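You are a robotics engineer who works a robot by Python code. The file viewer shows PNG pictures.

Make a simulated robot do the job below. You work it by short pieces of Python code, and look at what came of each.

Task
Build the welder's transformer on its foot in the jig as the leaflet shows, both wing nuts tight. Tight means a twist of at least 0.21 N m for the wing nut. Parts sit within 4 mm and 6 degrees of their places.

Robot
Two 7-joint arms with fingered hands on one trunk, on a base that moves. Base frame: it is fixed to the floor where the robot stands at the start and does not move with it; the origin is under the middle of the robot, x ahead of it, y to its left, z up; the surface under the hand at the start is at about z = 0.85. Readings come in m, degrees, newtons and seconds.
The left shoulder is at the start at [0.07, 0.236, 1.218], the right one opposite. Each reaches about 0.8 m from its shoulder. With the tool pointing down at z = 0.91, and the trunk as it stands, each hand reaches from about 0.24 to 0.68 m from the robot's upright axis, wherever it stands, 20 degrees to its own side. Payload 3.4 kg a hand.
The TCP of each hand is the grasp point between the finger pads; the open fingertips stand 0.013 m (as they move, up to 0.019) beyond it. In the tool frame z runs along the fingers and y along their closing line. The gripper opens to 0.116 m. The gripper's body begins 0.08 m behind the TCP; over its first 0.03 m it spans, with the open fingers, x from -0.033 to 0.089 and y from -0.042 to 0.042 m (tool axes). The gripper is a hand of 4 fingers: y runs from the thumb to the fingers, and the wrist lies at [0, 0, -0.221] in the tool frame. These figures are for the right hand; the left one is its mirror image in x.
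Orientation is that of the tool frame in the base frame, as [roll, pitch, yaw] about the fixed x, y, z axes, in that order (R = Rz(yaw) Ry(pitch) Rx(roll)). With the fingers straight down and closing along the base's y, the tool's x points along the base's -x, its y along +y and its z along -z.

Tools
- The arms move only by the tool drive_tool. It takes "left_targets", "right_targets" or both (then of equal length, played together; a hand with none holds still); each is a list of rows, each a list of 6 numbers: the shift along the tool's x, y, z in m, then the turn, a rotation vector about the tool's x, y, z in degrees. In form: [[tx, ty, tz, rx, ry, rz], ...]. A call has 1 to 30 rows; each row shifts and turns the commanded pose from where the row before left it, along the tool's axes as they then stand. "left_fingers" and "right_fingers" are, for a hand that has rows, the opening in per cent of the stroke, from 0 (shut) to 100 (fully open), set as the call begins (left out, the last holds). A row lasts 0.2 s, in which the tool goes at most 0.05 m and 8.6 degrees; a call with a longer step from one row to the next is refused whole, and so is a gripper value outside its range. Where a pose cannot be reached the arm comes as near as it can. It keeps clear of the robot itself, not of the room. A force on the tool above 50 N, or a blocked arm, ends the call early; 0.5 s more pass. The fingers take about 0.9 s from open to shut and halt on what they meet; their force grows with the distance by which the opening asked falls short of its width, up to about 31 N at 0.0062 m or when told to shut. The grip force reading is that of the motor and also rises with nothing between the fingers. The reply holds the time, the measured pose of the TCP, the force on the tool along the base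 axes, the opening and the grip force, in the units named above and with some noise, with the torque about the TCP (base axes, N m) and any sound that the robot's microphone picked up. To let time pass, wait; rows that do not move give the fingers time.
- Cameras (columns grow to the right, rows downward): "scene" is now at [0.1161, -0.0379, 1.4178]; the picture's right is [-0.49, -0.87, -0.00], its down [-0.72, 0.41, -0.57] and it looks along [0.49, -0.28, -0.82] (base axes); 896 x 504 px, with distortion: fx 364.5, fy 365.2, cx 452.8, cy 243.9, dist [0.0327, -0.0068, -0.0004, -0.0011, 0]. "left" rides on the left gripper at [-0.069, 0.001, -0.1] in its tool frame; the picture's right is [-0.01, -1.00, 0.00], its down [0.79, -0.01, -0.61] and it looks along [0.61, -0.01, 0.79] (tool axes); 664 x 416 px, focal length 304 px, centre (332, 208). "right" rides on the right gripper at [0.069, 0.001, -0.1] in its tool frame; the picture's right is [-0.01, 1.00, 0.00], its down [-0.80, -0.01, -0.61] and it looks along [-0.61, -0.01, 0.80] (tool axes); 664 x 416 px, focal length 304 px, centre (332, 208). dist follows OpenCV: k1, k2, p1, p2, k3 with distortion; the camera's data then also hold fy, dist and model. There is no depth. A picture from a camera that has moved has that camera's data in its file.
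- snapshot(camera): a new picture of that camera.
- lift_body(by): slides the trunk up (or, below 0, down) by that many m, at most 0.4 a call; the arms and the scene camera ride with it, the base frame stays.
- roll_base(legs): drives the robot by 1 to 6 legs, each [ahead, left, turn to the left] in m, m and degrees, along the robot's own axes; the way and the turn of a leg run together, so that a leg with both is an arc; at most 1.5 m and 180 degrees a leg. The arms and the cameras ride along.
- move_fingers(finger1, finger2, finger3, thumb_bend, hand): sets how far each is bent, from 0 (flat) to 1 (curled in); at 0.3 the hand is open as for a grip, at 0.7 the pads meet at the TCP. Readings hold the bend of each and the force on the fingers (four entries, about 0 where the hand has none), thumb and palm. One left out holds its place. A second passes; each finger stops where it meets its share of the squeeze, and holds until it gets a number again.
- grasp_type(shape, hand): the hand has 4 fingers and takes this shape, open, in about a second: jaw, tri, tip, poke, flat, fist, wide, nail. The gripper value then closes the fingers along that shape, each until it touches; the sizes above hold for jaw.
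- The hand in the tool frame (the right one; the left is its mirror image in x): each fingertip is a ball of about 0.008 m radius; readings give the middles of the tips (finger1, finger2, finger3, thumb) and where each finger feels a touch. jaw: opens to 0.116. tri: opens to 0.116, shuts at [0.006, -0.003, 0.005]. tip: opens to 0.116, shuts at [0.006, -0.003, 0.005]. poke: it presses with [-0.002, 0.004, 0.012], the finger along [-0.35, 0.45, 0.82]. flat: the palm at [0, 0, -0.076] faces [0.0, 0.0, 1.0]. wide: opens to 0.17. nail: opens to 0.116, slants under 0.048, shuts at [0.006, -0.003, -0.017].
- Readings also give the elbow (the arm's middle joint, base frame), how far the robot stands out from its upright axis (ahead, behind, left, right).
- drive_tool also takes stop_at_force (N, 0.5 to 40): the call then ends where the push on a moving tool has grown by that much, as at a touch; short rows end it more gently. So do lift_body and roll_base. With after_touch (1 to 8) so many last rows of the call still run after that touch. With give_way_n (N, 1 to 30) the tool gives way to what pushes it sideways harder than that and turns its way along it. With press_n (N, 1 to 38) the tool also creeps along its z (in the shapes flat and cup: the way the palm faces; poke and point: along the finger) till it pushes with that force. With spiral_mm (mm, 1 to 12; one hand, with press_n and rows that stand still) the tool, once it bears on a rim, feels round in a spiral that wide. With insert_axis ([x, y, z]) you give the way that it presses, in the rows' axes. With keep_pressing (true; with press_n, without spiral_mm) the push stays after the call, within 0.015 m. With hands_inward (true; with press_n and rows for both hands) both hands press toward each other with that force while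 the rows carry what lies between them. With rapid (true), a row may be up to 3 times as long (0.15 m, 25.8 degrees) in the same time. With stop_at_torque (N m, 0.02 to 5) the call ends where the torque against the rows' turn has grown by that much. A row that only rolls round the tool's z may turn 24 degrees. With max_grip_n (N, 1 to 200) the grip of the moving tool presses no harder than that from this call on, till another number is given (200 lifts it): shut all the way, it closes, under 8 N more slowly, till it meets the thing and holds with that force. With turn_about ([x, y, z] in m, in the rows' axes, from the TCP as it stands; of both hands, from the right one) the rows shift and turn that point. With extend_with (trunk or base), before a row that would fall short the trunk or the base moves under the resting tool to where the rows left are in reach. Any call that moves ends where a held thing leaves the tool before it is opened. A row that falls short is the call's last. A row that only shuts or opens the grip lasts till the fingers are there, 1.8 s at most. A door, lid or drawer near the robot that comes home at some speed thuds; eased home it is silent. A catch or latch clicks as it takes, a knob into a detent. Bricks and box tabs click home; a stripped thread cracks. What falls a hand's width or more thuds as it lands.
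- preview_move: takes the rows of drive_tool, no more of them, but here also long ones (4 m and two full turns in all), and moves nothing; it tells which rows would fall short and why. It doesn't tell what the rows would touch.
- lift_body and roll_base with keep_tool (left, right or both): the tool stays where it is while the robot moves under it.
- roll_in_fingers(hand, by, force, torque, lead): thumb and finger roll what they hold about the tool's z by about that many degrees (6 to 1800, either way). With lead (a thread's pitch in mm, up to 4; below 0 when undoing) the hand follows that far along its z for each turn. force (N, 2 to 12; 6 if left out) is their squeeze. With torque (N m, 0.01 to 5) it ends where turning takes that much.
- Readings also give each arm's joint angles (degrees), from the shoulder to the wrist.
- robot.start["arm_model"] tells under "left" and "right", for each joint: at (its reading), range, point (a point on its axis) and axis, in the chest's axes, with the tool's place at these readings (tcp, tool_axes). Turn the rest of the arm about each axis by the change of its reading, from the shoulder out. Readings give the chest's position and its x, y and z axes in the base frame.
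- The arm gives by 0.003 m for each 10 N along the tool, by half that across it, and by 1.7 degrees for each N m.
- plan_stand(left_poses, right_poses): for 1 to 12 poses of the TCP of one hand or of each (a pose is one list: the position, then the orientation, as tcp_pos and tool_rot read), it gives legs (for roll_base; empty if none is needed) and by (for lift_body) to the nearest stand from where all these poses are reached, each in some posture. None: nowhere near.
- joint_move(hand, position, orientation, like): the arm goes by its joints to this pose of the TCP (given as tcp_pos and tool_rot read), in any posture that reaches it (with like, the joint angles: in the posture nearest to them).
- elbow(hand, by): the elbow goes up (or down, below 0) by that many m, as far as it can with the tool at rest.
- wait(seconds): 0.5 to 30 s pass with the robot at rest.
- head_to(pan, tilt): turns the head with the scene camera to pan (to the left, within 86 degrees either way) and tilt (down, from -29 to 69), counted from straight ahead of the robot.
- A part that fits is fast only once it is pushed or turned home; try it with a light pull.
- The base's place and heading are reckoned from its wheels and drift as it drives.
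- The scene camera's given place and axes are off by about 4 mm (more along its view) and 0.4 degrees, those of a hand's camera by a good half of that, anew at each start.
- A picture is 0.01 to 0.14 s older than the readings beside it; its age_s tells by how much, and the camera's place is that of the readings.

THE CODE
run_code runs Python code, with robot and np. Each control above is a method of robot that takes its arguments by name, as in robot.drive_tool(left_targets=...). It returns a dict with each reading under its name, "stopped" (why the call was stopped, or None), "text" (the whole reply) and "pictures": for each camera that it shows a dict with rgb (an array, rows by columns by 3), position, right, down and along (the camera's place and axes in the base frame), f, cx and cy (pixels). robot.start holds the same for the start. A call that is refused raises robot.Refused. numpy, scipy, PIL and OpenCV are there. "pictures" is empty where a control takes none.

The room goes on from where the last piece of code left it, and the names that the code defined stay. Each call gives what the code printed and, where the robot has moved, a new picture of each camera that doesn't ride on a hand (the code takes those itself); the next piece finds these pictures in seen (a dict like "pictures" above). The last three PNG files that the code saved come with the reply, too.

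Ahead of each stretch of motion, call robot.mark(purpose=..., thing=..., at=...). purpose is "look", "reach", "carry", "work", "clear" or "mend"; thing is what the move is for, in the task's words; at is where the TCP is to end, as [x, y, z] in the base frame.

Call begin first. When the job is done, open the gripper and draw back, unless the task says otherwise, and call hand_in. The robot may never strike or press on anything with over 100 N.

Request:
begin()

```text
The code runs in /workdir/runs/start0.
t: 0.0
left_tcp_pos: [0.4961, -0.0265, 1.115]
left_tool_rot: [179.9, 0.0, 180.0]
left_wrist_force: [0.0, -0.3, -0.6]
left_wrist_torque: [0.01, -0.01, 0.0]
left_grip_width: 0.116
left_grip_force: 0.1
left_shape: jaw
left_bend: [0.3, 0.3, 0.3, 0.3]
left_finger forces: [0.0, 0.0, 0.1, 0.0, 0.1, 0.0]
left_fingertips: [[-0.0195, 0.0656, 0.0048], [0.0185, 0.0669, 0.0056], [0.0193, -0.0666, 0.0054], [-0.0184, -0.0664, 0.005]]
left_joint angles: [97.3, 4.2, -77.6, 67.8, -88.1, 104.6, -25.4]
left_elbow: [0.3427, 0.2271, 1.2582]
right_tcp_pos: [0.2959, -0.403, 1.141]
right_tool_rot: [179.8, 0.0, 179.9]
right_wrist_force: [0.3, -0.3, 1.0]
right_wrist_torque: [0.02, 0.02, -0.04]
right_grip_width: 0.1156
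right_grip_force: 0.1
right_shape: jaw
right_bend: [0.3, 0.3, 0.3, 0.3]
right_finger forces: [0.1, 0.0, 0.1, 0.0, 0.1, 0.0]
right_fingertips: [[0.0183, 0.0662, 0.005], [-0.0191, 0.0659, 0.0052], [-0.019, -0.0657, 0.0051], [0.0191, -0.0658, 0.0047]]
right_joint angles: [43.2, 121.0, -25.3, 126.3, -59.3, 93.4, 109.3]
right_elbow: [0.0004, -0.4781, 1.33]
trunk travel left (down, up): [-0.725, 0.215]
robot x, y, heading: [-0.0005, -0.0006, 0.2]
stands out: [0.592, 0.263, 0.296, 0.552]
chest position: [0.0021, -0.0024, 1.2187]
chest axes: [[1.0, 0.0, -0.0021], [0.0, 1.0, 0.0016], [0.0021, -0.0016, 1.0]]
head pan, tilt: [-29.5, 55.3]
at 0 s; pictures: scene
```

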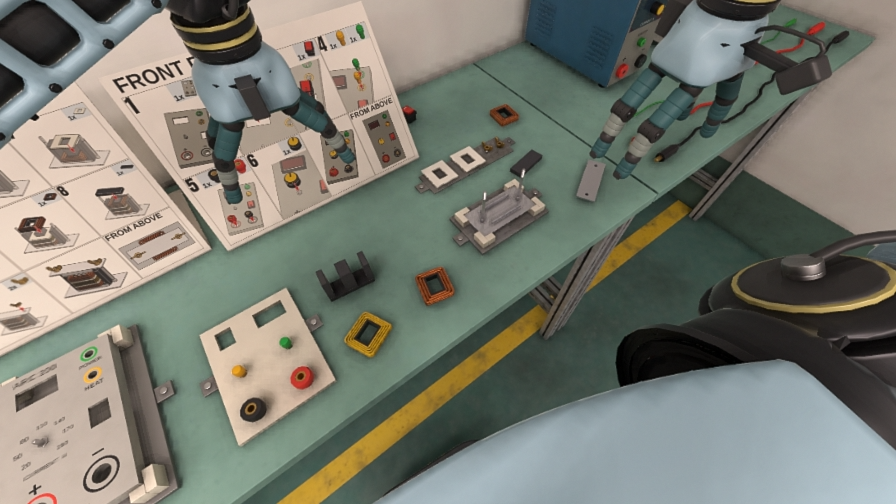

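```python
import numpy as np, cv2, os
from PIL import Image
print(robot.start.keys())
print(robot.start['arm_model'])
def save(p,name,scale=1):
    im=Image.fromarray(np.asarray(p['rgb']).astype(np.uint8))
    if scale!=1: im=im.resize((int(im.width*scale),int(im.height*scale)),Image.LANCZOS)
    im.save(name)
P={}
for c in ['scene','left','right']:
    r=robot.snapshot(camera=c)
    p=r['pictures'][c]
    P[c+'0']=p
    print(c,{k:v for k,v in p.items() if k!='rgb'})
    save(p,c+'0.png',2)
print(os.getcwd())
```

```text
dict_keys(['stopped', 'text', 't', 'left_tcp_pos', 'left_tool_rot', 'left_wrist_force', 'left_wrist_torque', 'left_grip_width', 'left_grip_force', 'left_shape', 'left_bend', 'left_finger forces', 'left_fingertips', 'left_joint angles', 'left_elbow', 'right_tcp_pos', 'right_tool_rot', 'right_wrist_force', 'right_wrist_torque', 'right_grip_width', 'right_grip_force', 'right_shape', 'right_bend', 'right_finger forces', 'right_fingertips', 'right_joint angles', 'right_elbow', 'trunk travel left (down, up)', 'robot x, y, heading', 'stands out', 'chest position', 'chest axes', 'head pan, tilt', 'pictures', 'arm_model'])
{'left': {'at': [97.27, 4.25, -77.62, 67.83, -88.09, 104.6, -25.4], 'range': [[-66.0, 170.0], [-23.0, 147.0], [-147.0, 147.0], [2.0, 144.0], [-164.0, 164.0], [-115.0, 115.0], [-172.0, 172.0]], 'point': [[0.0674, 0.1711, 0.0], [0.0674, 0.238, -0.0001], [0.1486, 0.2441, 0.0104], [0.3392, 0.2304, 0.0413], [0.4052, 0.1581, 0.0671], [0.4906, -0.0223, 0.1198], [0.4908, -0.0224, 0.0648]], 'axis': [[0.0, -1.0, 0.0016], [-0.1287, 0.0016, 0.9917], [-0.989, -0.0743, -0.1282], [0.1414, -0.2154, -0.9662], [-0.4141, 0.8737, -0.2554], [0.9034, 0.4288, 0.0021], [-0.0034, 0.0022, 1.0]], 'slides': [False, False, False, False, False, False, False], 'tcp': [0.4914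, -0.0227, -0.1016], 'tool_axes': [[-1.0, 0.0001, -0.0034], [0.0001, 1.0, -0.0022], [0.0034, -0.0022, -1.0]]}, 'right': {'at': [43.15, 121.01, -25.3, 126.27, -59.26, 93.39, 109.27], 'range': [[-66.0, 170.0], [-23.0, 147.0], [-147.0, 147.0], [2.0, 144.0], [-164.0, 164.0], [-115.0, 115.0], [-172.0, 172.0]], 'point': [[0.0674, -0.1673, 0.0005], [0.0674, -0.2342, 0.0006], [0.0384, -0.3044, 0.0315], [-0.0031, -0.4747, 0.1137], [0.0957, -0.4662, 0.1344], [0.2901, -0.3982, 0.1473], [0.2903, -0.3983, 0.0923]], 'axis': [[0.0, -1.0, 0.0016], [-0.7281, -0.0011, -0.6855], [-0.3532, -0.8565, 0.3765], [-0.2199, 0.4671, 0.8564], [0.9421, 0.3296, 0.0621], [-0.33, 0.944, -0.0028], [0.0037, -0.0017, -1.0]], 'slides': [False, False, False, False, False, False, False], 'tcp': [0.2909, -0.3986, -0.0742], 'tool_axes': [[-1.0, 0.0, -0.0037], [0.0, 1.0, -0.0017], [0.0037, -0.0017, -1.0]]}}
scene {'position': array([ 0.1161, -0.0379,  1.4178]), 'right': array([-4.927e-01, -8.702e-01, -3.000e-04]), 'down': array([-0.7165,  0.4059, -0.5673]), 'along': array([ 0.4938, -0.2793, -0.8235]), 'f': 364.5, 'cx': 452.8, 'cy': 243.9, 'fy': 365.2, 'dist': array([ 0.0327, -0.0068, -0.0004, -0.0011,  0.    ]), 'model': 'radial', 'age_s': 0.046}
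left {'position': array([ 0.5659, -0.0252,  1.214 ]), 'right': array([ 0.0095, -1.    , -0.0018]), 'down': array([-0.7936, -0.0087,  0.6083]), 'along': array([-0.6083, -0.0044, -0.7937]), 'f': 303.5, 'cx': 332.0, 'cy': 208.0, 'age_s': 0.032}
right {'position': array([ 0.2271, -0.4026,  1.2412]), 'right': array([8.7e-03, 1.0e+00, 9.0e-04]), 'down': array([ 0.7946, -0.0075,  0.607 ]), 'along': array([ 0.607 , -0.0045, -0.7947]), 'f': 303.5, 'cx': 332.0, 'cy': 208.0, 'age_s': 0.04}
/workdir/runs/start0
at 0 s; pictures: scene0.png, left0.png, right0.png
```

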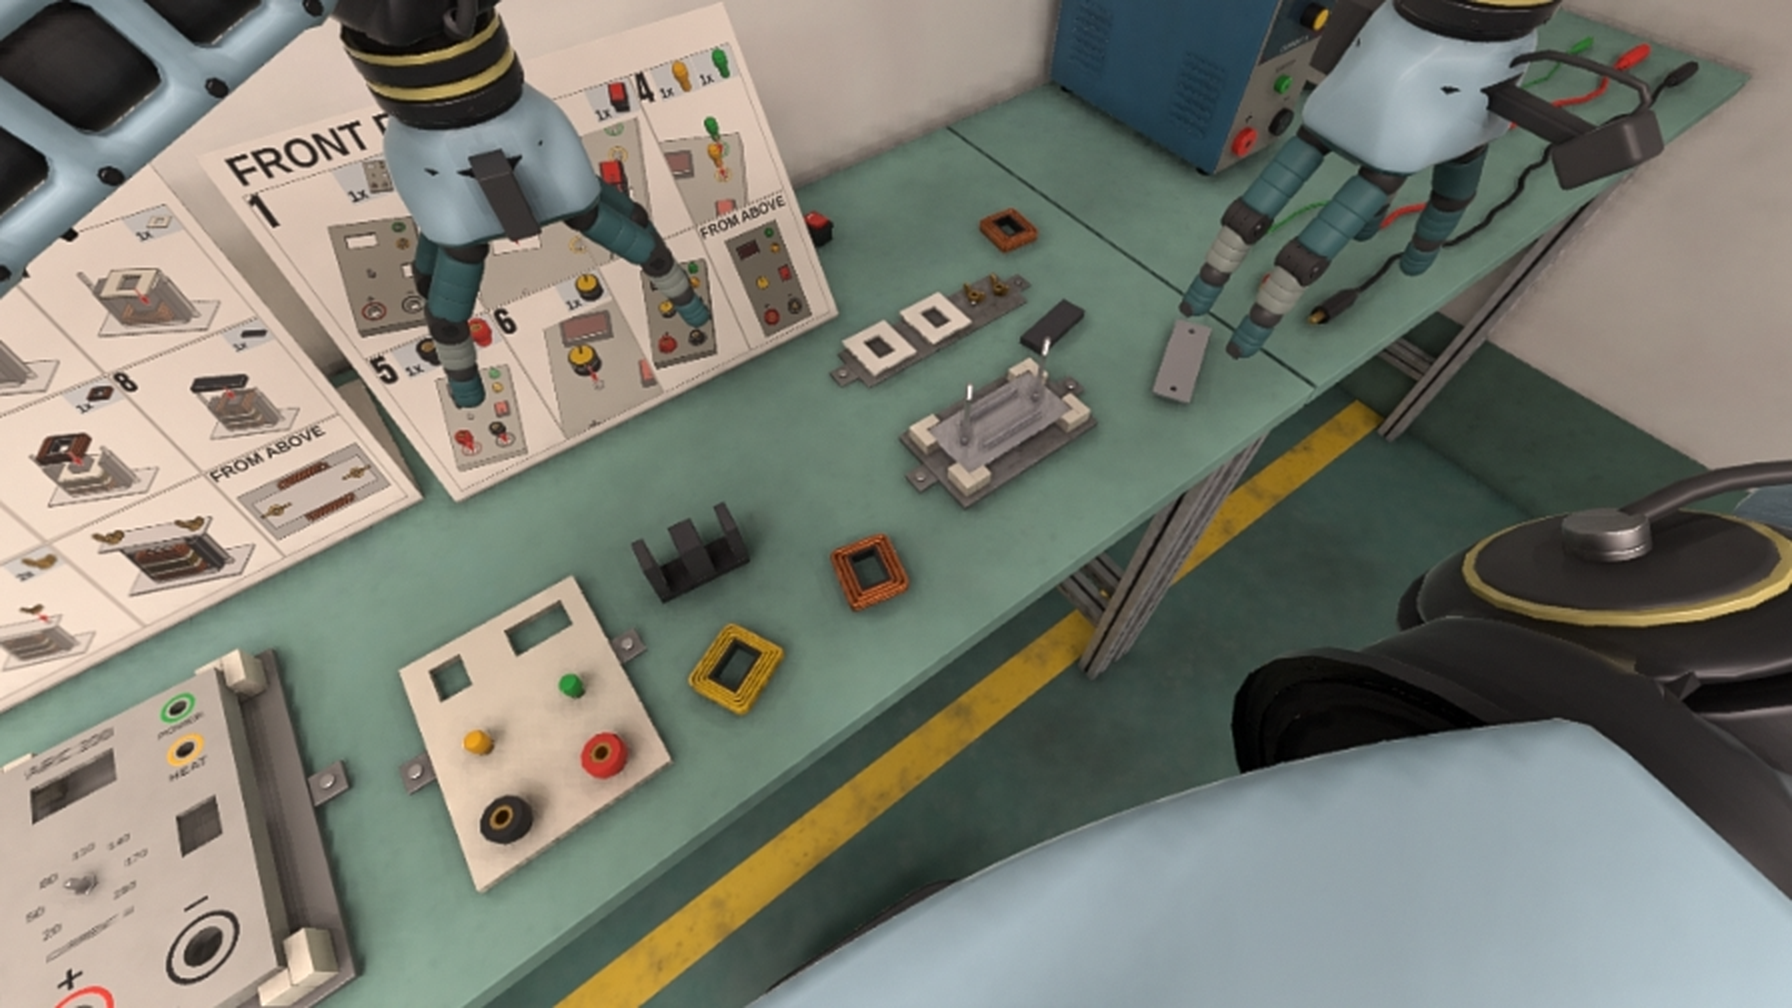

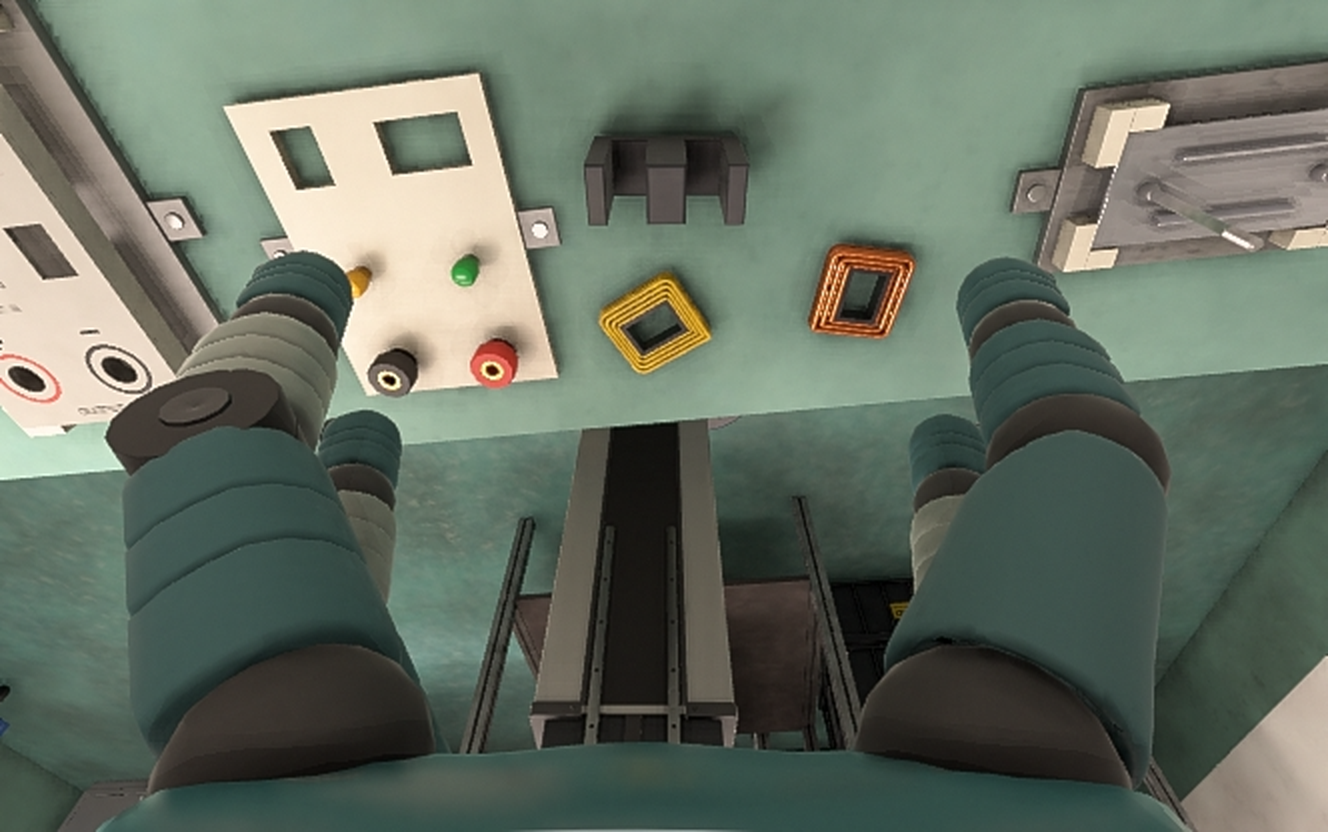

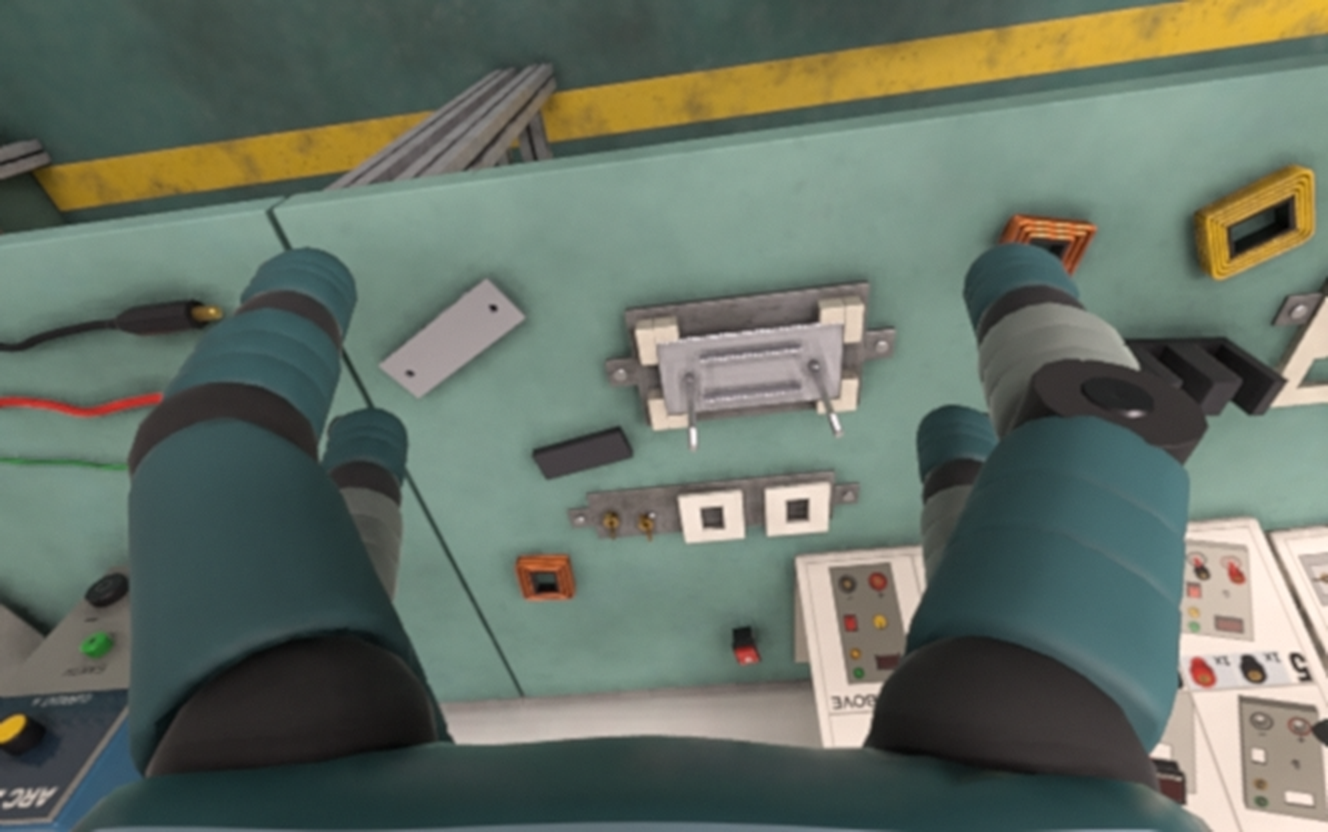

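```python
robot.mark(purpose="look",thing="leaflet",at=[0.4961,-0.0265,1.115])
r=robot.head_to(pan=25,tilt=40)
print(r['text'])
p=robot.snapshot(camera='scene')['pictures']['scene']; P['scene1']=p
save(p,'scene1.png',2)
```

```text
t: 1.6
left_tcp_pos: [0.4965, -0.0267, 1.1149]
left_tool_rot: [179.9, -0.1, 180.0]
left_wrist_force: [0.2, 0.1, -0.1]
left_wrist_torque: [0.0, 0.0, 0.02]
left_grip_width: 0.116
left_grip_force: 0.1
left_shape: jaw
left_bend: [0.3, 0.3, 0.3, 0.3]
left_finger forces: [0.1, 0.0, 0.0, 0.1, 0.0, 0.1]
left_fingertips: [[-0.0195, 0.0656, 0.0048], [0.0185, 0.0669, 0.0056], [0.0193, -0.0666, 0.0054], [-0.0184, -0.0664, 0.005]]
left_joint angles: [97.3, 4.1, -77.7, 67.5, -88.1, 104.6, -25.5]
left_elbow: [0.3427, 0.2271, 1.2582]
right_tcp_pos: [0.2955, -0.4032, 1.1413]
right_tool_rot: [179.8, -0.1, 179.9]
right_wrist_force: [0.9, 0.5, 0.2]
right_wrist_torque: [0.0, 0.01, 0.04]
right_grip_width: 0.1156
right_grip_force: 0.0
right_shape: jaw
right_bend: [0.3, 0.3, 0.3, 0.3]
right_finger forces: [0.1, 0.0, 0.0, 0.1, 0.0, 0.0]
right_fingertips: [[0.0183, 0.0662, 0.005], [-0.0191, 0.0659, 0.0052], [-0.019, -0.0657, 0.0051], [0.0191, -0.0658, 0.0047]]
right_joint angles: [43.2, 121.1, -25.4, 126.2, -59.2, 93.5, 109.2]
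right_elbow: [-0.001, -0.477, 1.33]
trunk travel left (down, up): [-0.725, 0.215]
robot x, y, heading: [-0.0005, -0.0006, 0.2]
stands out: [0.592, 0.263, 0.295, 0.551]
chest position: [0.0021, -0.0024, 1.2187]
chest axes: [[1.0, 0.0, -0.0021], [0.0, 1.0, 0.0015], [0.0021, -0.0015, 1.0]]
head pan, tilt: [24.9, 40.0]
at 2 s; pictures: scene, scene1.png
```

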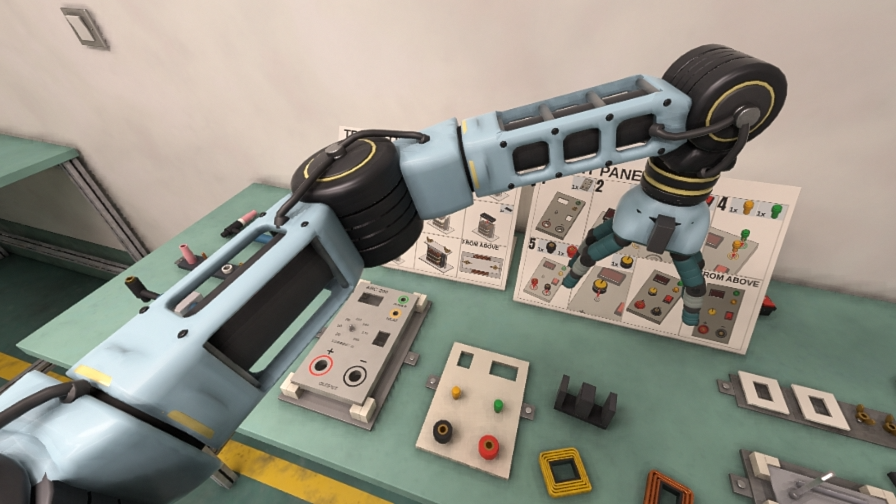

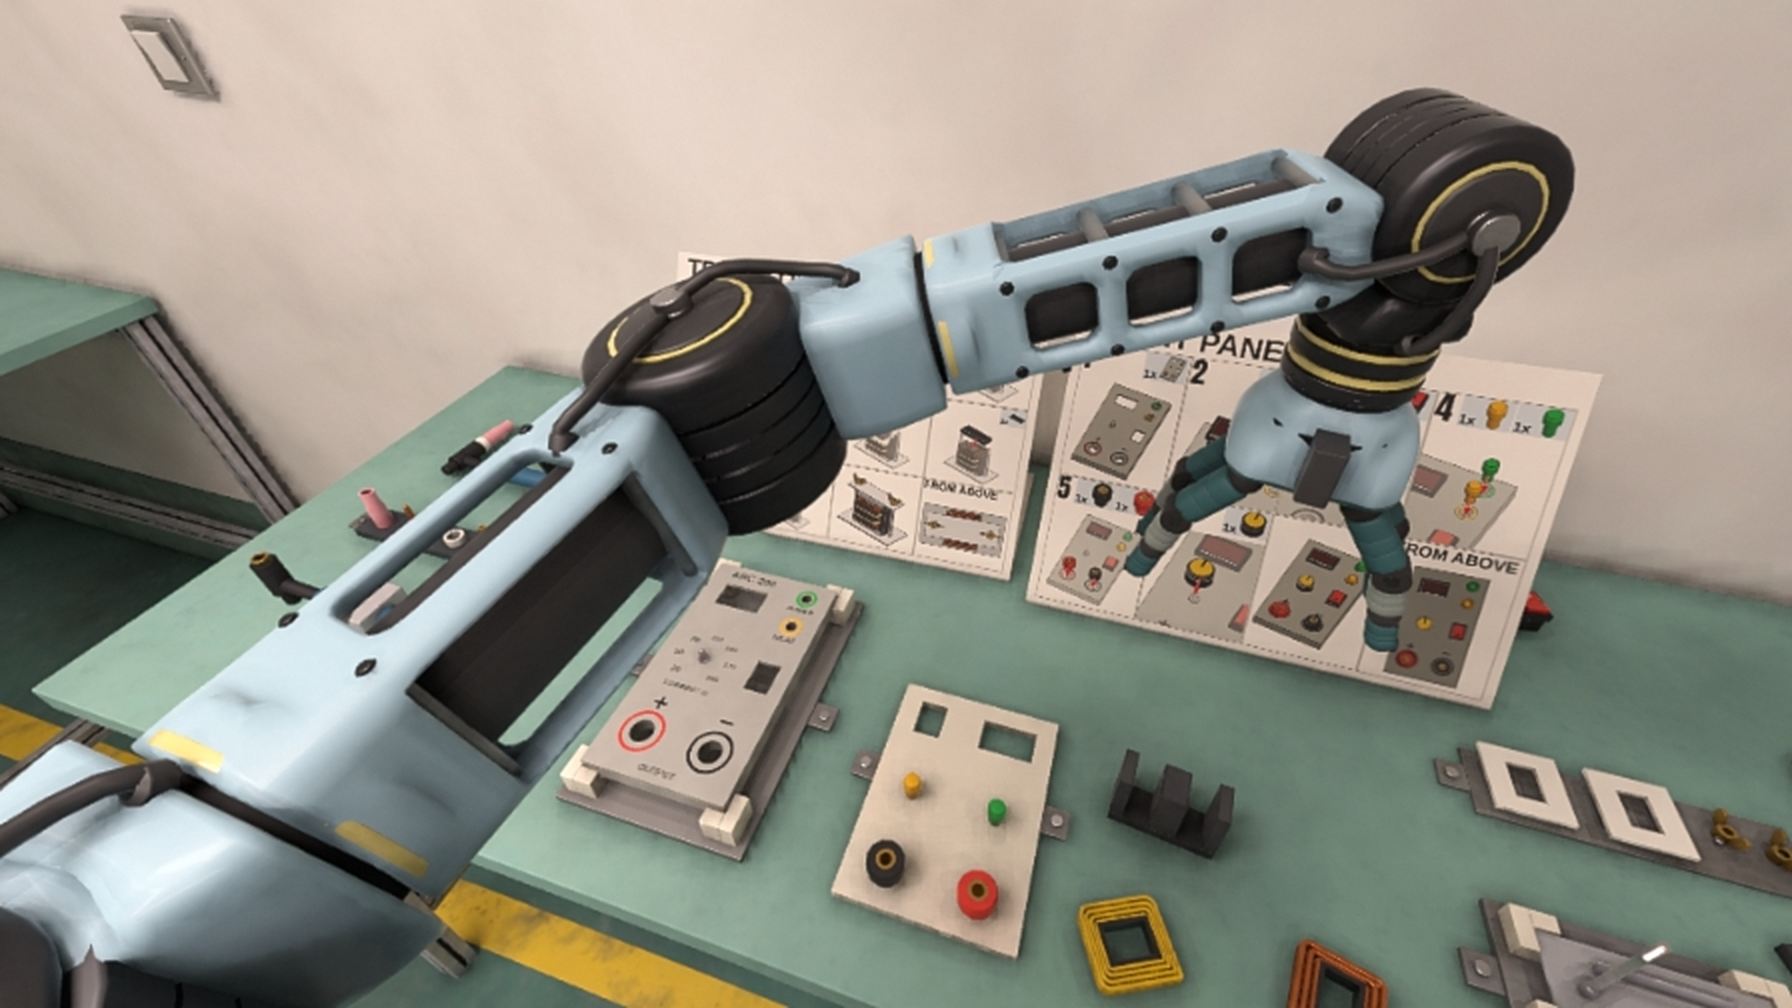

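```python
from scipy.spatial.transform import Rotation as Rot
def Kd(p):
    K=np.array([[p['f'],0,p['cx']],[0,p.get('fy',p['f']),p['cy']],[0,0,1.]])
    return K,np.array(p.get('dist',np.zeros(5)),float)
def Rc(p): return np.array([p['right'],p['down'],p['along']],float).T
def ray(p,u,v):
    K,d=Kd(p); x=cv2.undistortPoints(np.array([[[u,v]]],float),K,d)[0,0]
    w=Rc(p)@np.array([x[0],x[1],1]); return w/np.linalg.norm(w)
def onz(p,u,v,z):
    w=ray(p,u,v); o=np.array(p['position']); return o+w*(z-o[2])/w[2]
def proj(p,X):
    X=np.atleast_2d(np.array(X,float)); K,d=Kd(p)
    Xc=(X-np.array(p['position']))@Rc(p)
    uv,_=cv2.projectPoints(Xc.reshape(-1,1,3),np.zeros(3),np.zeros(3),K,d); return uv[:,0]
def tri(obs):
    A=np.zeros((3,3));b=np.zeros(3)
    for p,u,v in obs:
        w=ray(p,u,v);M=np.eye(3)-np.outer(w,w);A+=M;b+=M@np.array(p['position'])
    X=np.linalg.solve(A,b)
    return X,[np.round(proj(p,X)[0]-[u,v],1) for p,u,v in obs]
def crop(p,box,s,name,grid=True):
    u0,v0,u1,v1=box
    im=np.asarray(p['rgb'])[v0:v1,u0:u1].astype(np.uint8)
    im=cv2.resize(im,None,fx=s,fy=s,interpolation=cv2.INTER_CUBIC)
    if grid:
        st=10 if (u1-u0)<=160 else 20
        for u in range((u0//st+1)*st,u1,st):
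            x=int((u-u0+.5)*s); cv2.line(im,(x,0),(x,8),(255,0,0),1); cv2.putText(im,str(u),(x-12,20),0,.4,(255,0,0),1)
        for v in range((v0//st+1)*st,v1,st):
            y=int((v-v0+.5)*s); cv2.line(im,(0,y),(8,y),(255,0,0),1); cv2.putText(im,str(v),(10,y+4),0,.4,(255,0,0),1)
    Image.fromarray(im).save(name)
np.set_printoptions(precision=4,suppress=True)
s1=P['scene1'];s0=P['scene0']
print('leaflet BR',onz(s1,505,289,.85),onz(s0,211,249,.85))
print('panel leaflet',onz(s1,514,300,.85),onz(s1,746,354,.85))
print(ray(s1,340,127),s1['position'])
for n,(u,v) in dict(E=(346,283),yel=(368,334),cop=(435,286),cop2=(504,114),I=(526,161),plate=(591,180),foot=(499,215),w1=(440,174),w2=(468,158),n1=(487,148),n2=(499,144)).items(): print(n,onz(s0,u,v,.86))
crop(s0,(0,60,220,360),5,'a.png',False)
crop(s0,(400,90,620,270),6,'b.png')
crop(s0,(300,240,470,370),7,'c.png')
```

```text
leaflet BR [0.6757 0.1621 0.85  ] [0.6666 0.1637 0.85  ]
panel leaflet [0.6536 0.1347 0.85  ] [ 0.7078 -0.2862  0.85  ]
[ 0.6864  0.6289 -0.3651] [0.1311 0.034  1.4392]
E [ 0.4702 -0.0266  0.86  ]
yel [ 0.3663 -0.0251  0.86  ]
cop [ 0.3893 -0.1572  0.86  ]
cop2 [ 0.7239 -0.5259  0.86  ]
I [ 0.5633 -0.4757  0.86  ]
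plate [ 0.4489 -0.56    0.86  ]
foot [ 0.4657 -0.34    0.86  ]
w1 [ 0.6216 -0.2925  0.86  ]
w2 [ 0.6344 -0.3699  0.86  ]
n1 [ 0.6411 -0.424   0.86  ]
n2 [ 0.6389 -0.455   0.86  ]
at 2 s; pictures: a.png, b.png, c.png
```

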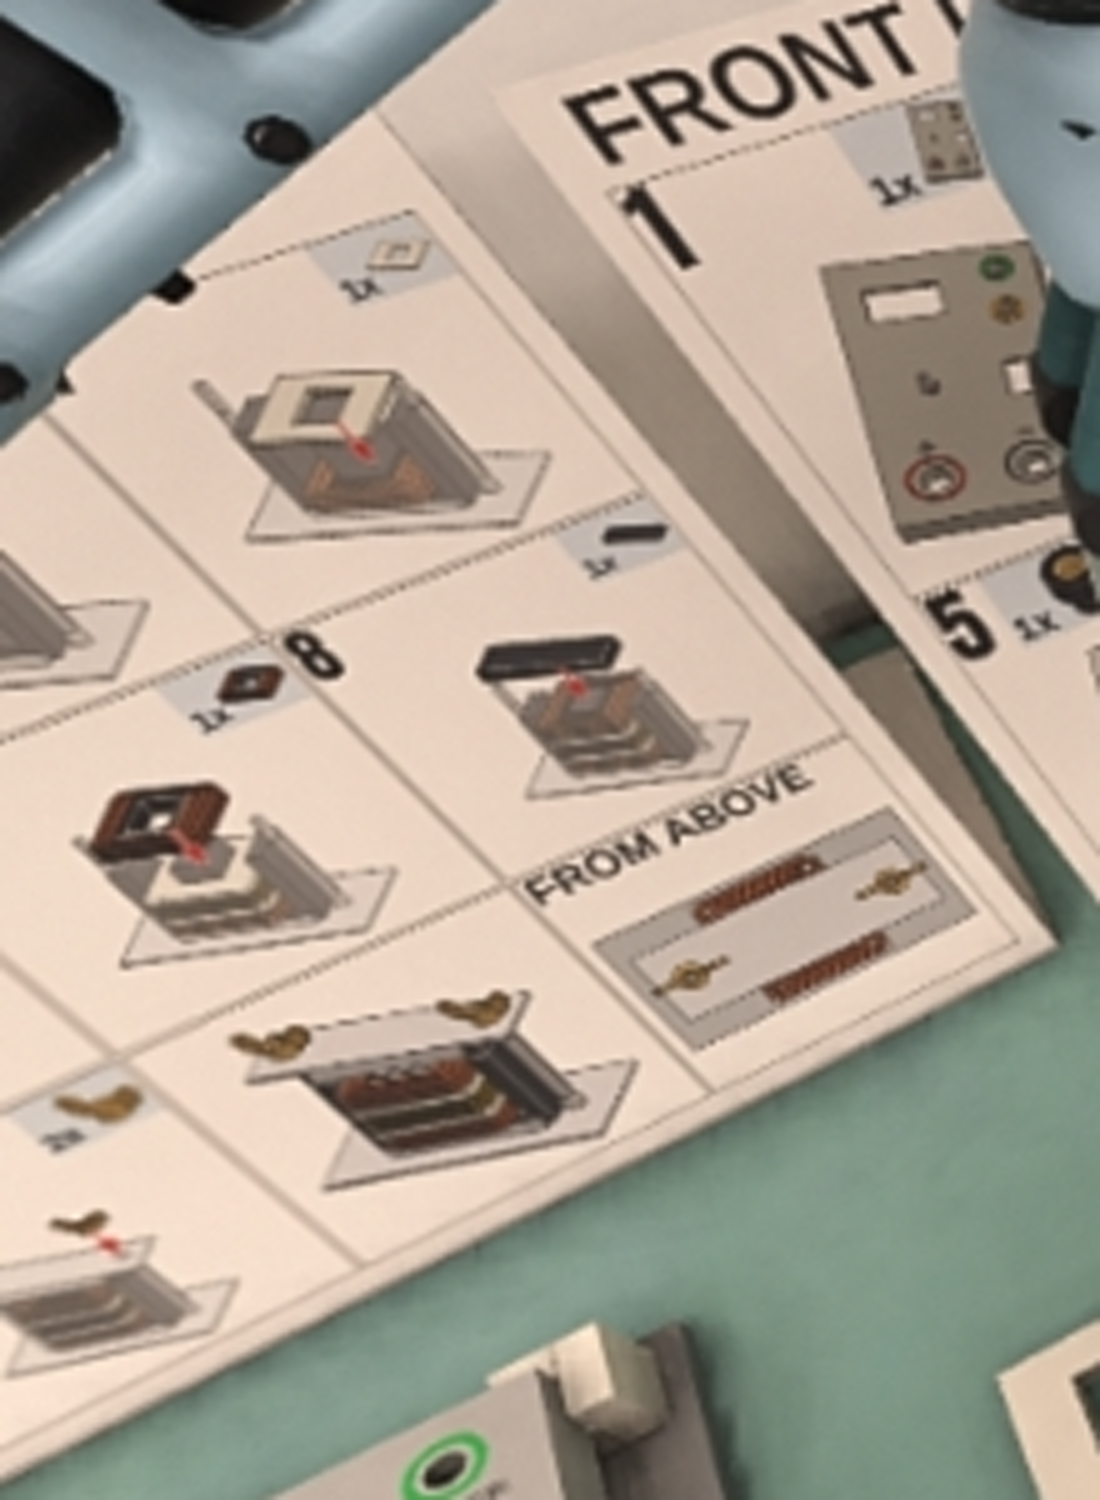

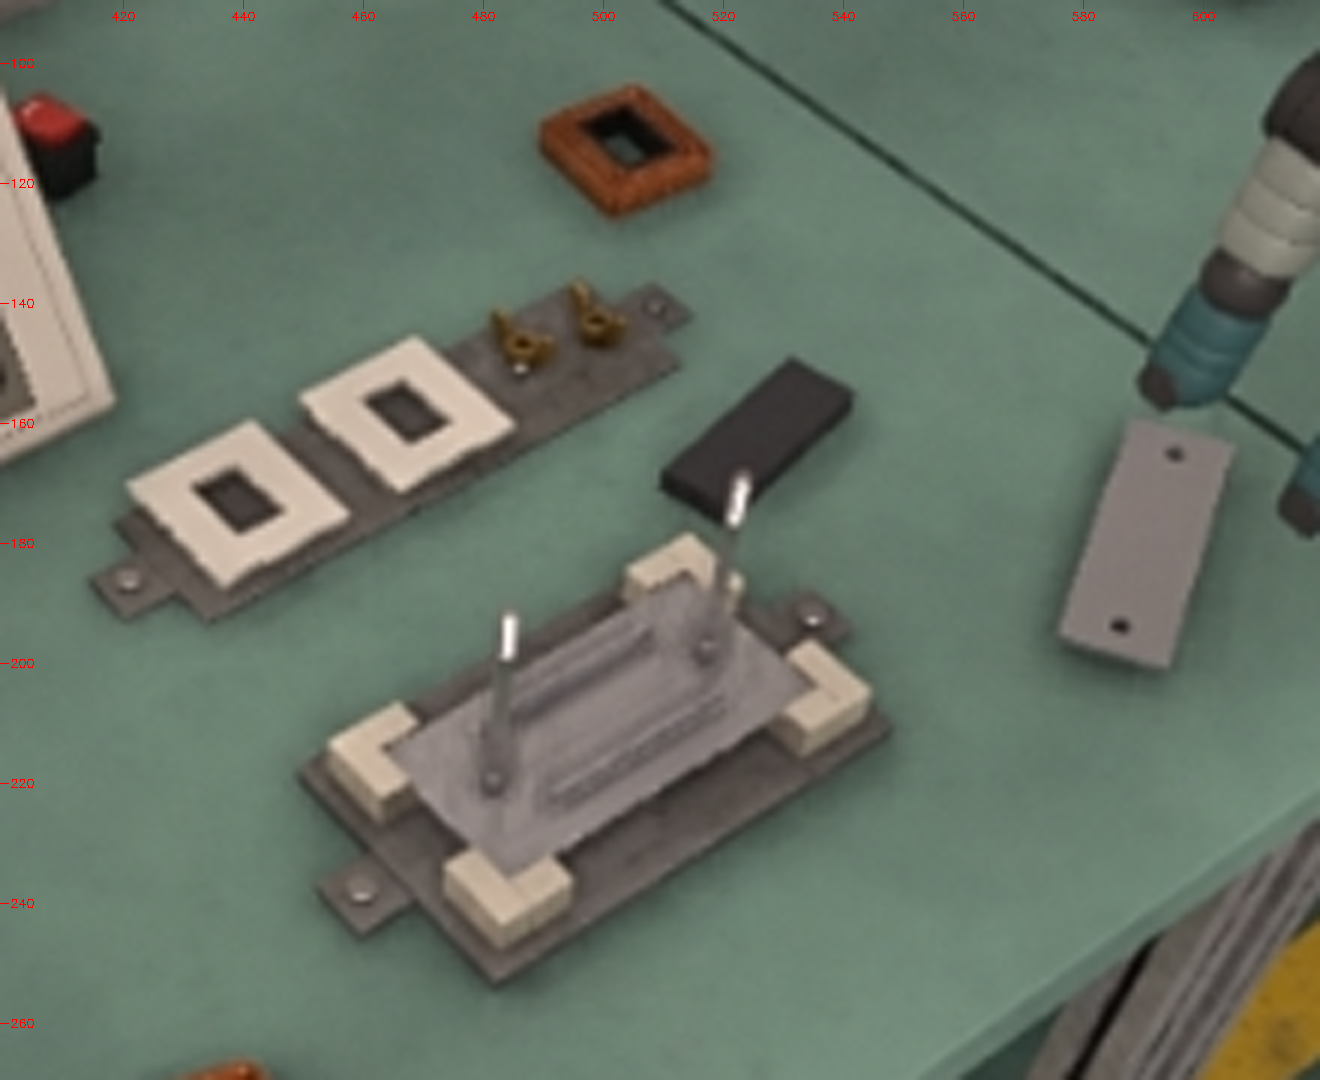

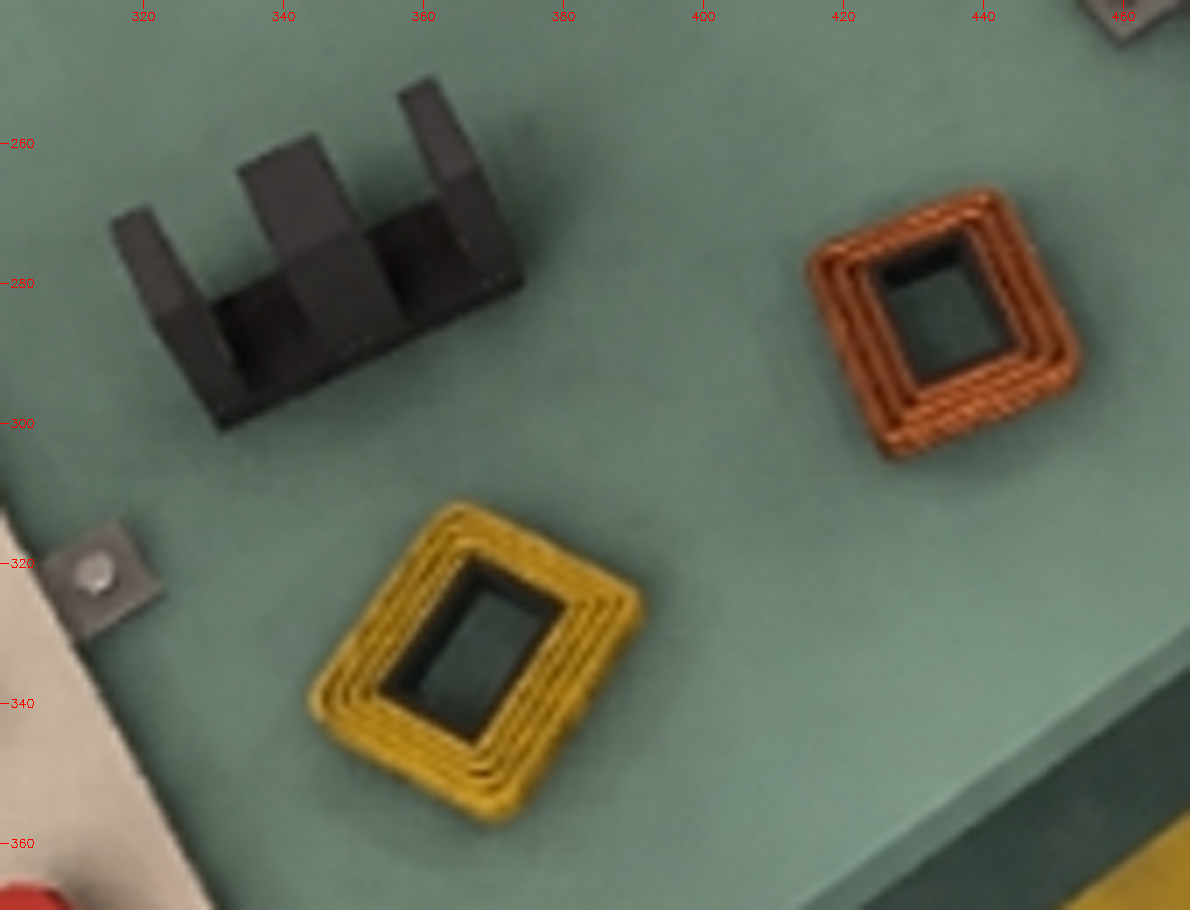

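```python
S={'r':r}
def Rrpy(rpy): return Rot.from_euler('xyz',rpy,degrees=True).as_matrix()
def rpy(R): return Rot.from_matrix(R).as_euler('xyz',degrees=True)
def Rz(a): return Rot.from_euler('z',a,degrees=True).as_matrix()
def Ry(a): return Rot.from_euler('y',a,degrees=True).as_matrix()
def Rx(a): return Rot.from_euler('x',a,degrees=True).as_matrix()
R0=np.diag([-1.,1,-1])
def Rdown(yaw): return Rz(yaw)@R0
def pose(h,r=None):
    r=r or S['r']; return np.array(r[h+'_tcp_pos'],float),Rrpy(r[h+'_tool_rot'])
def rows_from(poses):
    rows=[]
    for (p0,Ra),(p1,Rb) in zip(poses[:-1],poses[1:]):
        rows.append(list(map(float,np.r_[Ra.T@(p1-p0),Rot.from_matrix(Ra.T@Rb).as_rotvec(degrees=True)])))
    return rows
def path(start,wps,step=0.04,rstep=7.5,n=None,blend=0.03,ease=True):
    # polyline through wps (p,R) with rounded corners, eased ends
    pts=[start]+list(wps)
    dense=[]
    for (p0,Ra),(p1,Rb) in zip(pts[:-1],pts[1:]):
        rv=Rot.from_matrix(Ra.T@Rb).as_rotvec()
        L=max(np.linalg.norm(p1-p0)/step,np.degrees(np.linalg.norm(rv))/rstep,1e-3)
        m=max(int(np.ceil(L*40)),1)
        for i in range(m): dense.append((p0+(p1-p0)*i/m,Ra@Rot.from_rotvec(rv*i/m).as_matrix()))
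    dense.append(pts[-1])
    Pp=np.array([d[0] for d in dense]); N=len(dense)
    w=int(40*blend/step)
    if w>0 and len(pts)>2:
        Q=Pp.copy()
        for i in range(N):
            k=min(w,i,N-1-i); Q[i]=Pp[i-k:i+k+1].mean(0)
        Pp=Q
    L=(N-1)/40
    if n is None: n=max(int(np.ceil(L+(1.5 if ease else 0))),1)
    wt=np.ones(n)
    if ease and n>=4: wt[0]=wt[-1]=.45; wt[1]=wt[-2]=.85
    s=np.r_[0,np.cumsum(wt)]/wt.sum()*(N-1)
    out=[]
    for x in s:
        i=min(int(x),N-2); f=x-i
        Ra,Rb=dense[i][1],dense[i+1][1]
        out.append((Pp[i]*(1-f)+Pp[i+1]*f,Ra@Rot.from_rotvec(Rot.from_matrix(Ra.T@Rb).as_rotvec()*f).as_matrix()))
    return out
def brief(r,h=None):
    print('t',r['t'],'stopped',r['stopped'])
    for hh in ([h] if h else ['left','right']):
        print(hh,'pos',r[hh+'_tcp_pos'],'rot',r[hh+'_tool_rot'],'F',r[hh+'_wrist_force'],'T',r[hh+'_wrist_torque'],'w',r[hh+'_grip_width'],'gf',r[hh+'_grip_force'],'ff',r[hh+'_finger forces'],'q',r[hh+'_joint angles'])
    known=('t:','left_','right_','trunk travel','robot x','stands out','chest','head pan')
    for l in r['text'].split('\n'):
        if l.strip() and not l.startswith(known): print('  >>',l)
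def snap(c,name=None):
    p=robot.snapshot(camera=c)['pictures'][c]
    if name: P[name]=p
    return p
RL=Rz(7.3)@Ry(-82)@R0
tgt=(np.array([0.505,0.356,1.07]),RL)
ps=path(pose('left'),[tgt]); rows=rows_from(ps); print(len(rows))
print(robot.preview_move(left_targets=rows)['text'])
```

```text
13
left hand would fall short: row 10, 11, 12, 13 (row 10: joint 4, 5 at its end (1 is at the shoulder); short by 0.006 m and 1.0 degrees; another posture of the arm reaches the last pose; with extend_with the robot looks for a place from which the rows are in reach)
left fingertips at the last pose, as now bent (base frame): [[0.503, 0.424, 1.087], [0.498, 0.423, 1.05], [0.514, 0.292, 1.05], [0.519, 0.293, 1.088]]
at 2 s; pictures: scene
```

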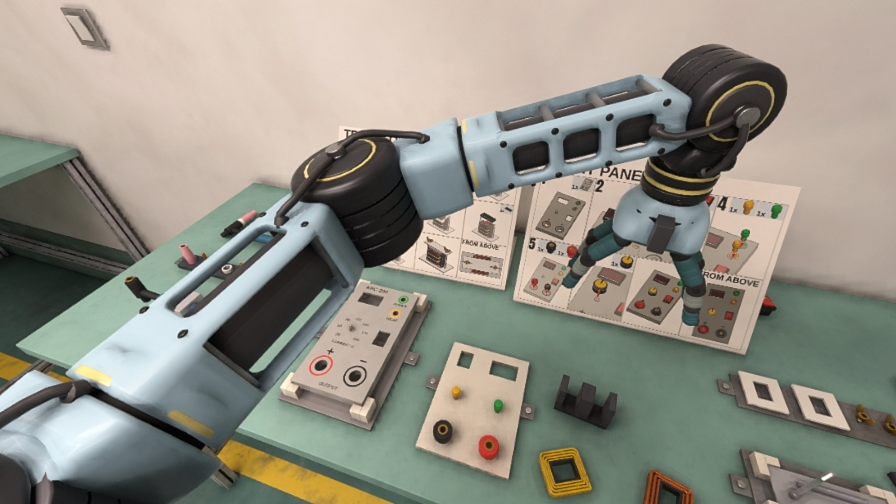

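```python
AM=robot.start['arm_model']
def fk(h,q,r=None,full=False):
    r=r or S['r']; m=AM[h]
    T=np.eye(4); pts=[]
    for i in range(7):
        a=np.array(m['axis'][i]);a=a/np.linalg.norm(a);c=np.array(m['point'][i])
        pts.append(T[:3,:3]@c+T[:3,3])
        R=Rot.from_rotvec(a*np.radians(q[i]-m['at'][i])).as_matrix()
        M=np.eye(4);M[:3,:3]=R;M[:3,3]=c-R@c;T=T@M
    p=T[:3,:3]@np.array(m['tcp'])+T[:3,3];R=T[:3,:3]@np.array(m['tool_axes']).T
    C=np.array(r['chest axes']).T;c=np.array(r['chest position'])
    if full: return C@p+c,C@R,[C@x+c for x in pts]
    return C@p+c,C@R
print(fk('left',S['r']['left_joint angles']))
for th,pos in [(82,[0.54,0.36,1.05]),(72,[0.52,0.36,1.06]),(70,[0.52,0.33,1.04]),(65,[0.51,0.35,1.04])]:
    RL=Rz(7.3)@Ry(-th)@R0
    rows=rows_from(path(pose('left'),[(np.array(pos),RL)]))
    print(th,pos,len(rows),robot.preview_move(left_targets=rows)['text'])
    cam=dict(position=np.array(pos)+RL@[-.069,.001,-.1],right=RL@[-.01,-1,0],down=RL@[.79,-.01,-.61],along=RL@[.61,-.01,.79],f=304,cx=332,cy=208)
    print(proj(cam,[[.67,.163,.85],[.616,.58,.85],[.77,.176,1.13],[.716,.593,1.13]]).round())
```

```text
(array([ 0.494 , -0.025 ,  1.1158]), array([[-1.    , -0.0014,  0.0006],
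       [-0.0013,  1.    ,  0.0003],
       [-0.0006,  0.0003, -1.    ]]))
82 [0.54, 0.36, 1.05] 13 left hand would fall short: row 10, 11, 12, 13 (row 10: joint 5 at its end (1 is at the shoulder); short by 0.011 m and 2.0 degrees; another posture of the arm reaches the last pose; with extend_with the robot looks for a place from which the rows are in reach)
left fingertips at the last pose, as now bent (base frame): [[0.538, 0.428, 1.067], [0.532, 0.427, 1.03], [0.549, 0.296, 1.03], [0.554, 0.297, 1.068]]
[[ 521.  263.]
 [ 141.  260.]
 [ 642.  -92.]
 [  23. -105.]]
72 [0.52, 0.36, 1.06] 12 left hand would fall short: row 11, 12 (row 11: joint 5 at its end (1 is at the shoulder); short by 0.027 m and 5.0 degrees; another posture of the arm reaches the last pose; with extend_with the robot looks for a place from which the rows are in reach)
left fingertips at the last pose, as now bent (base frame): [[0.521, 0.428, 1.076], [0.509, 0.427, 1.04], [0.526, 0.296, 1.04], [0.538, 0.298, 1.076]]
[[ 509.  218.]
 [ 158.  215.]
 [ 674. -154.]
 [   0. -169.]]
70 [0.52, 0.33, 1.04] 11 left hand would fall short: row 10, 11 (row 10: joint 5 at its end (1 is at the shoulder); short by 0.025 m and 5.0 degrees; another posture of the arm reaches the last pose; with extend_with the robot looks for a place from which the rows are in reach)
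left fingertips at the last pose, as now bent (base frame): [[0.521, 0.398, 1.055], [0.509, 0.397, 1.02], [0.525, 0.266, 1.02], [0.538, 0.267, 1.056]]
[[ 491.  199.]
 [ 124.  195.]
 [ 668. -233.]
 [-101. -252.]]
65 [0.51, 0.35, 1.04] 12 left hand would fall short: row 11, 12 (row 11: joint 5 at its end (1 is at the shoulder); short by 0.004 m and 1.0 degrees; another posture of the arm reaches the last pose; with extend_with the robot looks for a place from which the rows are in reach)
left fingertips at the last pose, as now bent (base frame): [[0.512, 0.419, 1.054], [0.496, 0.416, 1.02], [0.513, 0.285, 1.02], [0.529, 0.288, 1.055]]
[[ 508.  176.]
 [ 144.  173.]
 [ 749. -304.]
 [-108. -327.]]
at 2 s; pictures: scene
```

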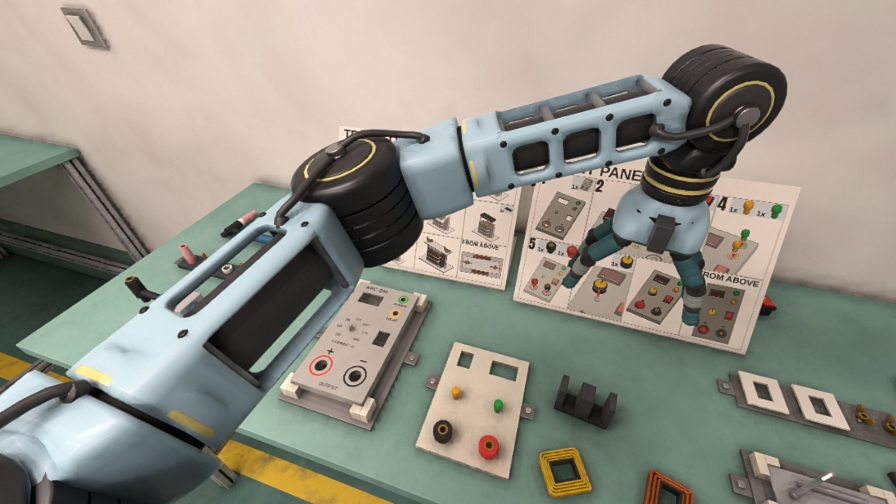

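```python
def camof(h,pos,R):
    if h=='left': return dict(position=np.array(pos)+R@[-.069,.001,-.1],right=R@[-.01,-1,0],down=R@[.79,-.01,-.61],along=R@[.61,-.01,.79],f=304,cx=332,cy=208)
    return dict(position=np.array(pos)+R@[.069,.001,-.1],right=R@[-.01,1,0],down=R@[-.8,-.01,-.61],along=R@[-.61,-.01,.8],f=304,cx=332,cy=208)
def pv(**k):
    t=robot.preview_move(**k)['text']; return ' | '.join(l for l in t.split('\n') if 'fingertips at' not in l)
for yaw,th,pos in [(7,75,[0.53,0.36,1.15]),(7,80,[0.55,0.36,1.14]),(20,78,[0.55,0.30,1.15]),(25,78,[0.55,0.28,1.14]),(15,75,[0.56,0.32,1.17]),(0,75,[0.55,0.38,1.17])]:
    RL=Rz(yaw)@Ry(-th)@R0
    rows=rows_from(path(pose('left'),[(np.array(pos),RL)]))
    print(yaw,th,pos,len(rows),pv(left_targets=rows))
    print(proj(camof('left',pos,RL),[[.67,.163,.85],[.616,.58,.85],[.77,.176,1.12],[.716,.593,1.12]]).round().tolist())
```

```text
7 75 [0.53, 0.36, 1.15] 12 every row is in reach
[[480.0, 269.0], [182.0, 268.0], [565.0, 36.0], [99.0, 30.0]]
7 80 [0.55, 0.36, 1.14] 13 left hand would fall short: row 12, 13 (row 12: joint 5 at its end (1 is at the shoulder); short by 0.018 m and 4.0 degrees; another posture of the arm reaches the last pose; with extend_with the robot looks for a place from which the rows are in reach)
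[[489.0, 299.0], [168.0, 299.0], [569.0, 55.0], [89.0, 49.0]]
20 78 [0.55, 0.3, 1.15] 13 every row is in reach
[[461.0, 315.0], [168.0, 252.0], [564.0, 75.0], [116.0, 26.0]]
25 78 [0.55, 0.28, 1.14] 13 every row is in reach
[[455.0, 317.0], [169.0, 232.0], [571.0, 68.0], [128.0, 6.0]]
15 75 [0.56, 0.32, 1.17] 12 every row is in reach
[[462.0, 308.0], [169.0, 268.0], [556.0, 86.0], [100.0, 48.0]]
0 75 [0.55, 0.38, 1.17] 12 every row is in reach
[[477.0, 272.0], [183.0, 306.0], [542.0, 55.0], [82.0, 79.0]]
at 2 s; pictures: scene
```

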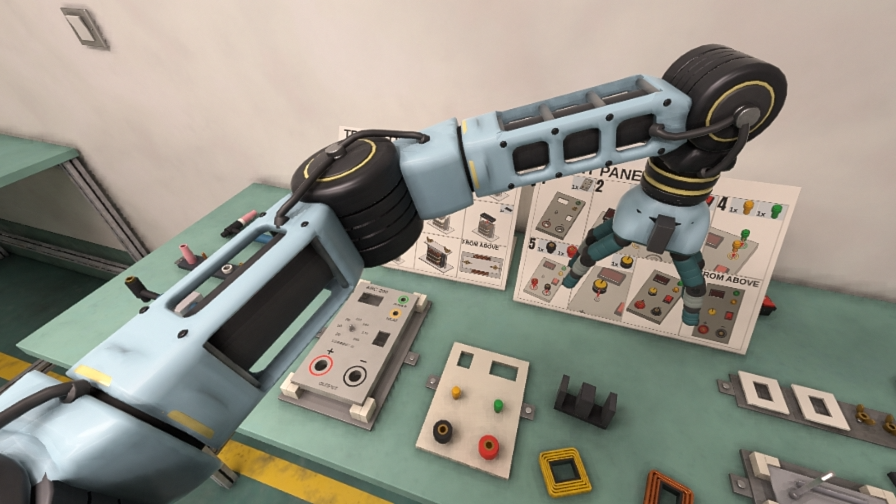

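```python
CMD={}
def go(h,wps,fingers=None,step=0.04,rstep=7.5,n=None,blend=0.03,hold=0,start=None,quiet=False,ease=True,**kw):
    st=start or pose(h)
    rows=rows_from(path(st,wps,step,rstep,n,blend,ease))+[[0.]*6]*hold
    a={h+'_targets':rows}
    if fingers is not None: a[h+'_fingers']=float(fingers)
    r=robot.drive_tool(**a,**kw); S['r']=r; CMD[h]=wps[-1]
    if not quiet: brief(r,h)
    return r
pos=np.array([0.53,0.36,1.15]);RL=Rz(7)@Ry(-73)@R0
robot.mark(purpose="look",thing="leaflet",at=list(pos))
r=go('left',[(pos,RL)])
p=snap('left','leaf'); save(p,'a.png',2.5)
```

```text
t 5.2 stopped None
left pos [0.5296, 0.3614, 1.1479] rot [-179.7, 72.8, -172.7] F [-1.1, 0.5, 0.5] T [0.0, 0.0, -0.02] w 0.116 gf 0.1 ff [0.0, 0.0, 0.1, 0.0, 0.1, 0.1] q [87.8, 96.5, -88.4, 136.8, -158.0, 49.3, -14.4]
  >> left joints allow a turn about the tool's z of: [160.0, -190.0]
at 5 s; pictures: scene, a.png
```

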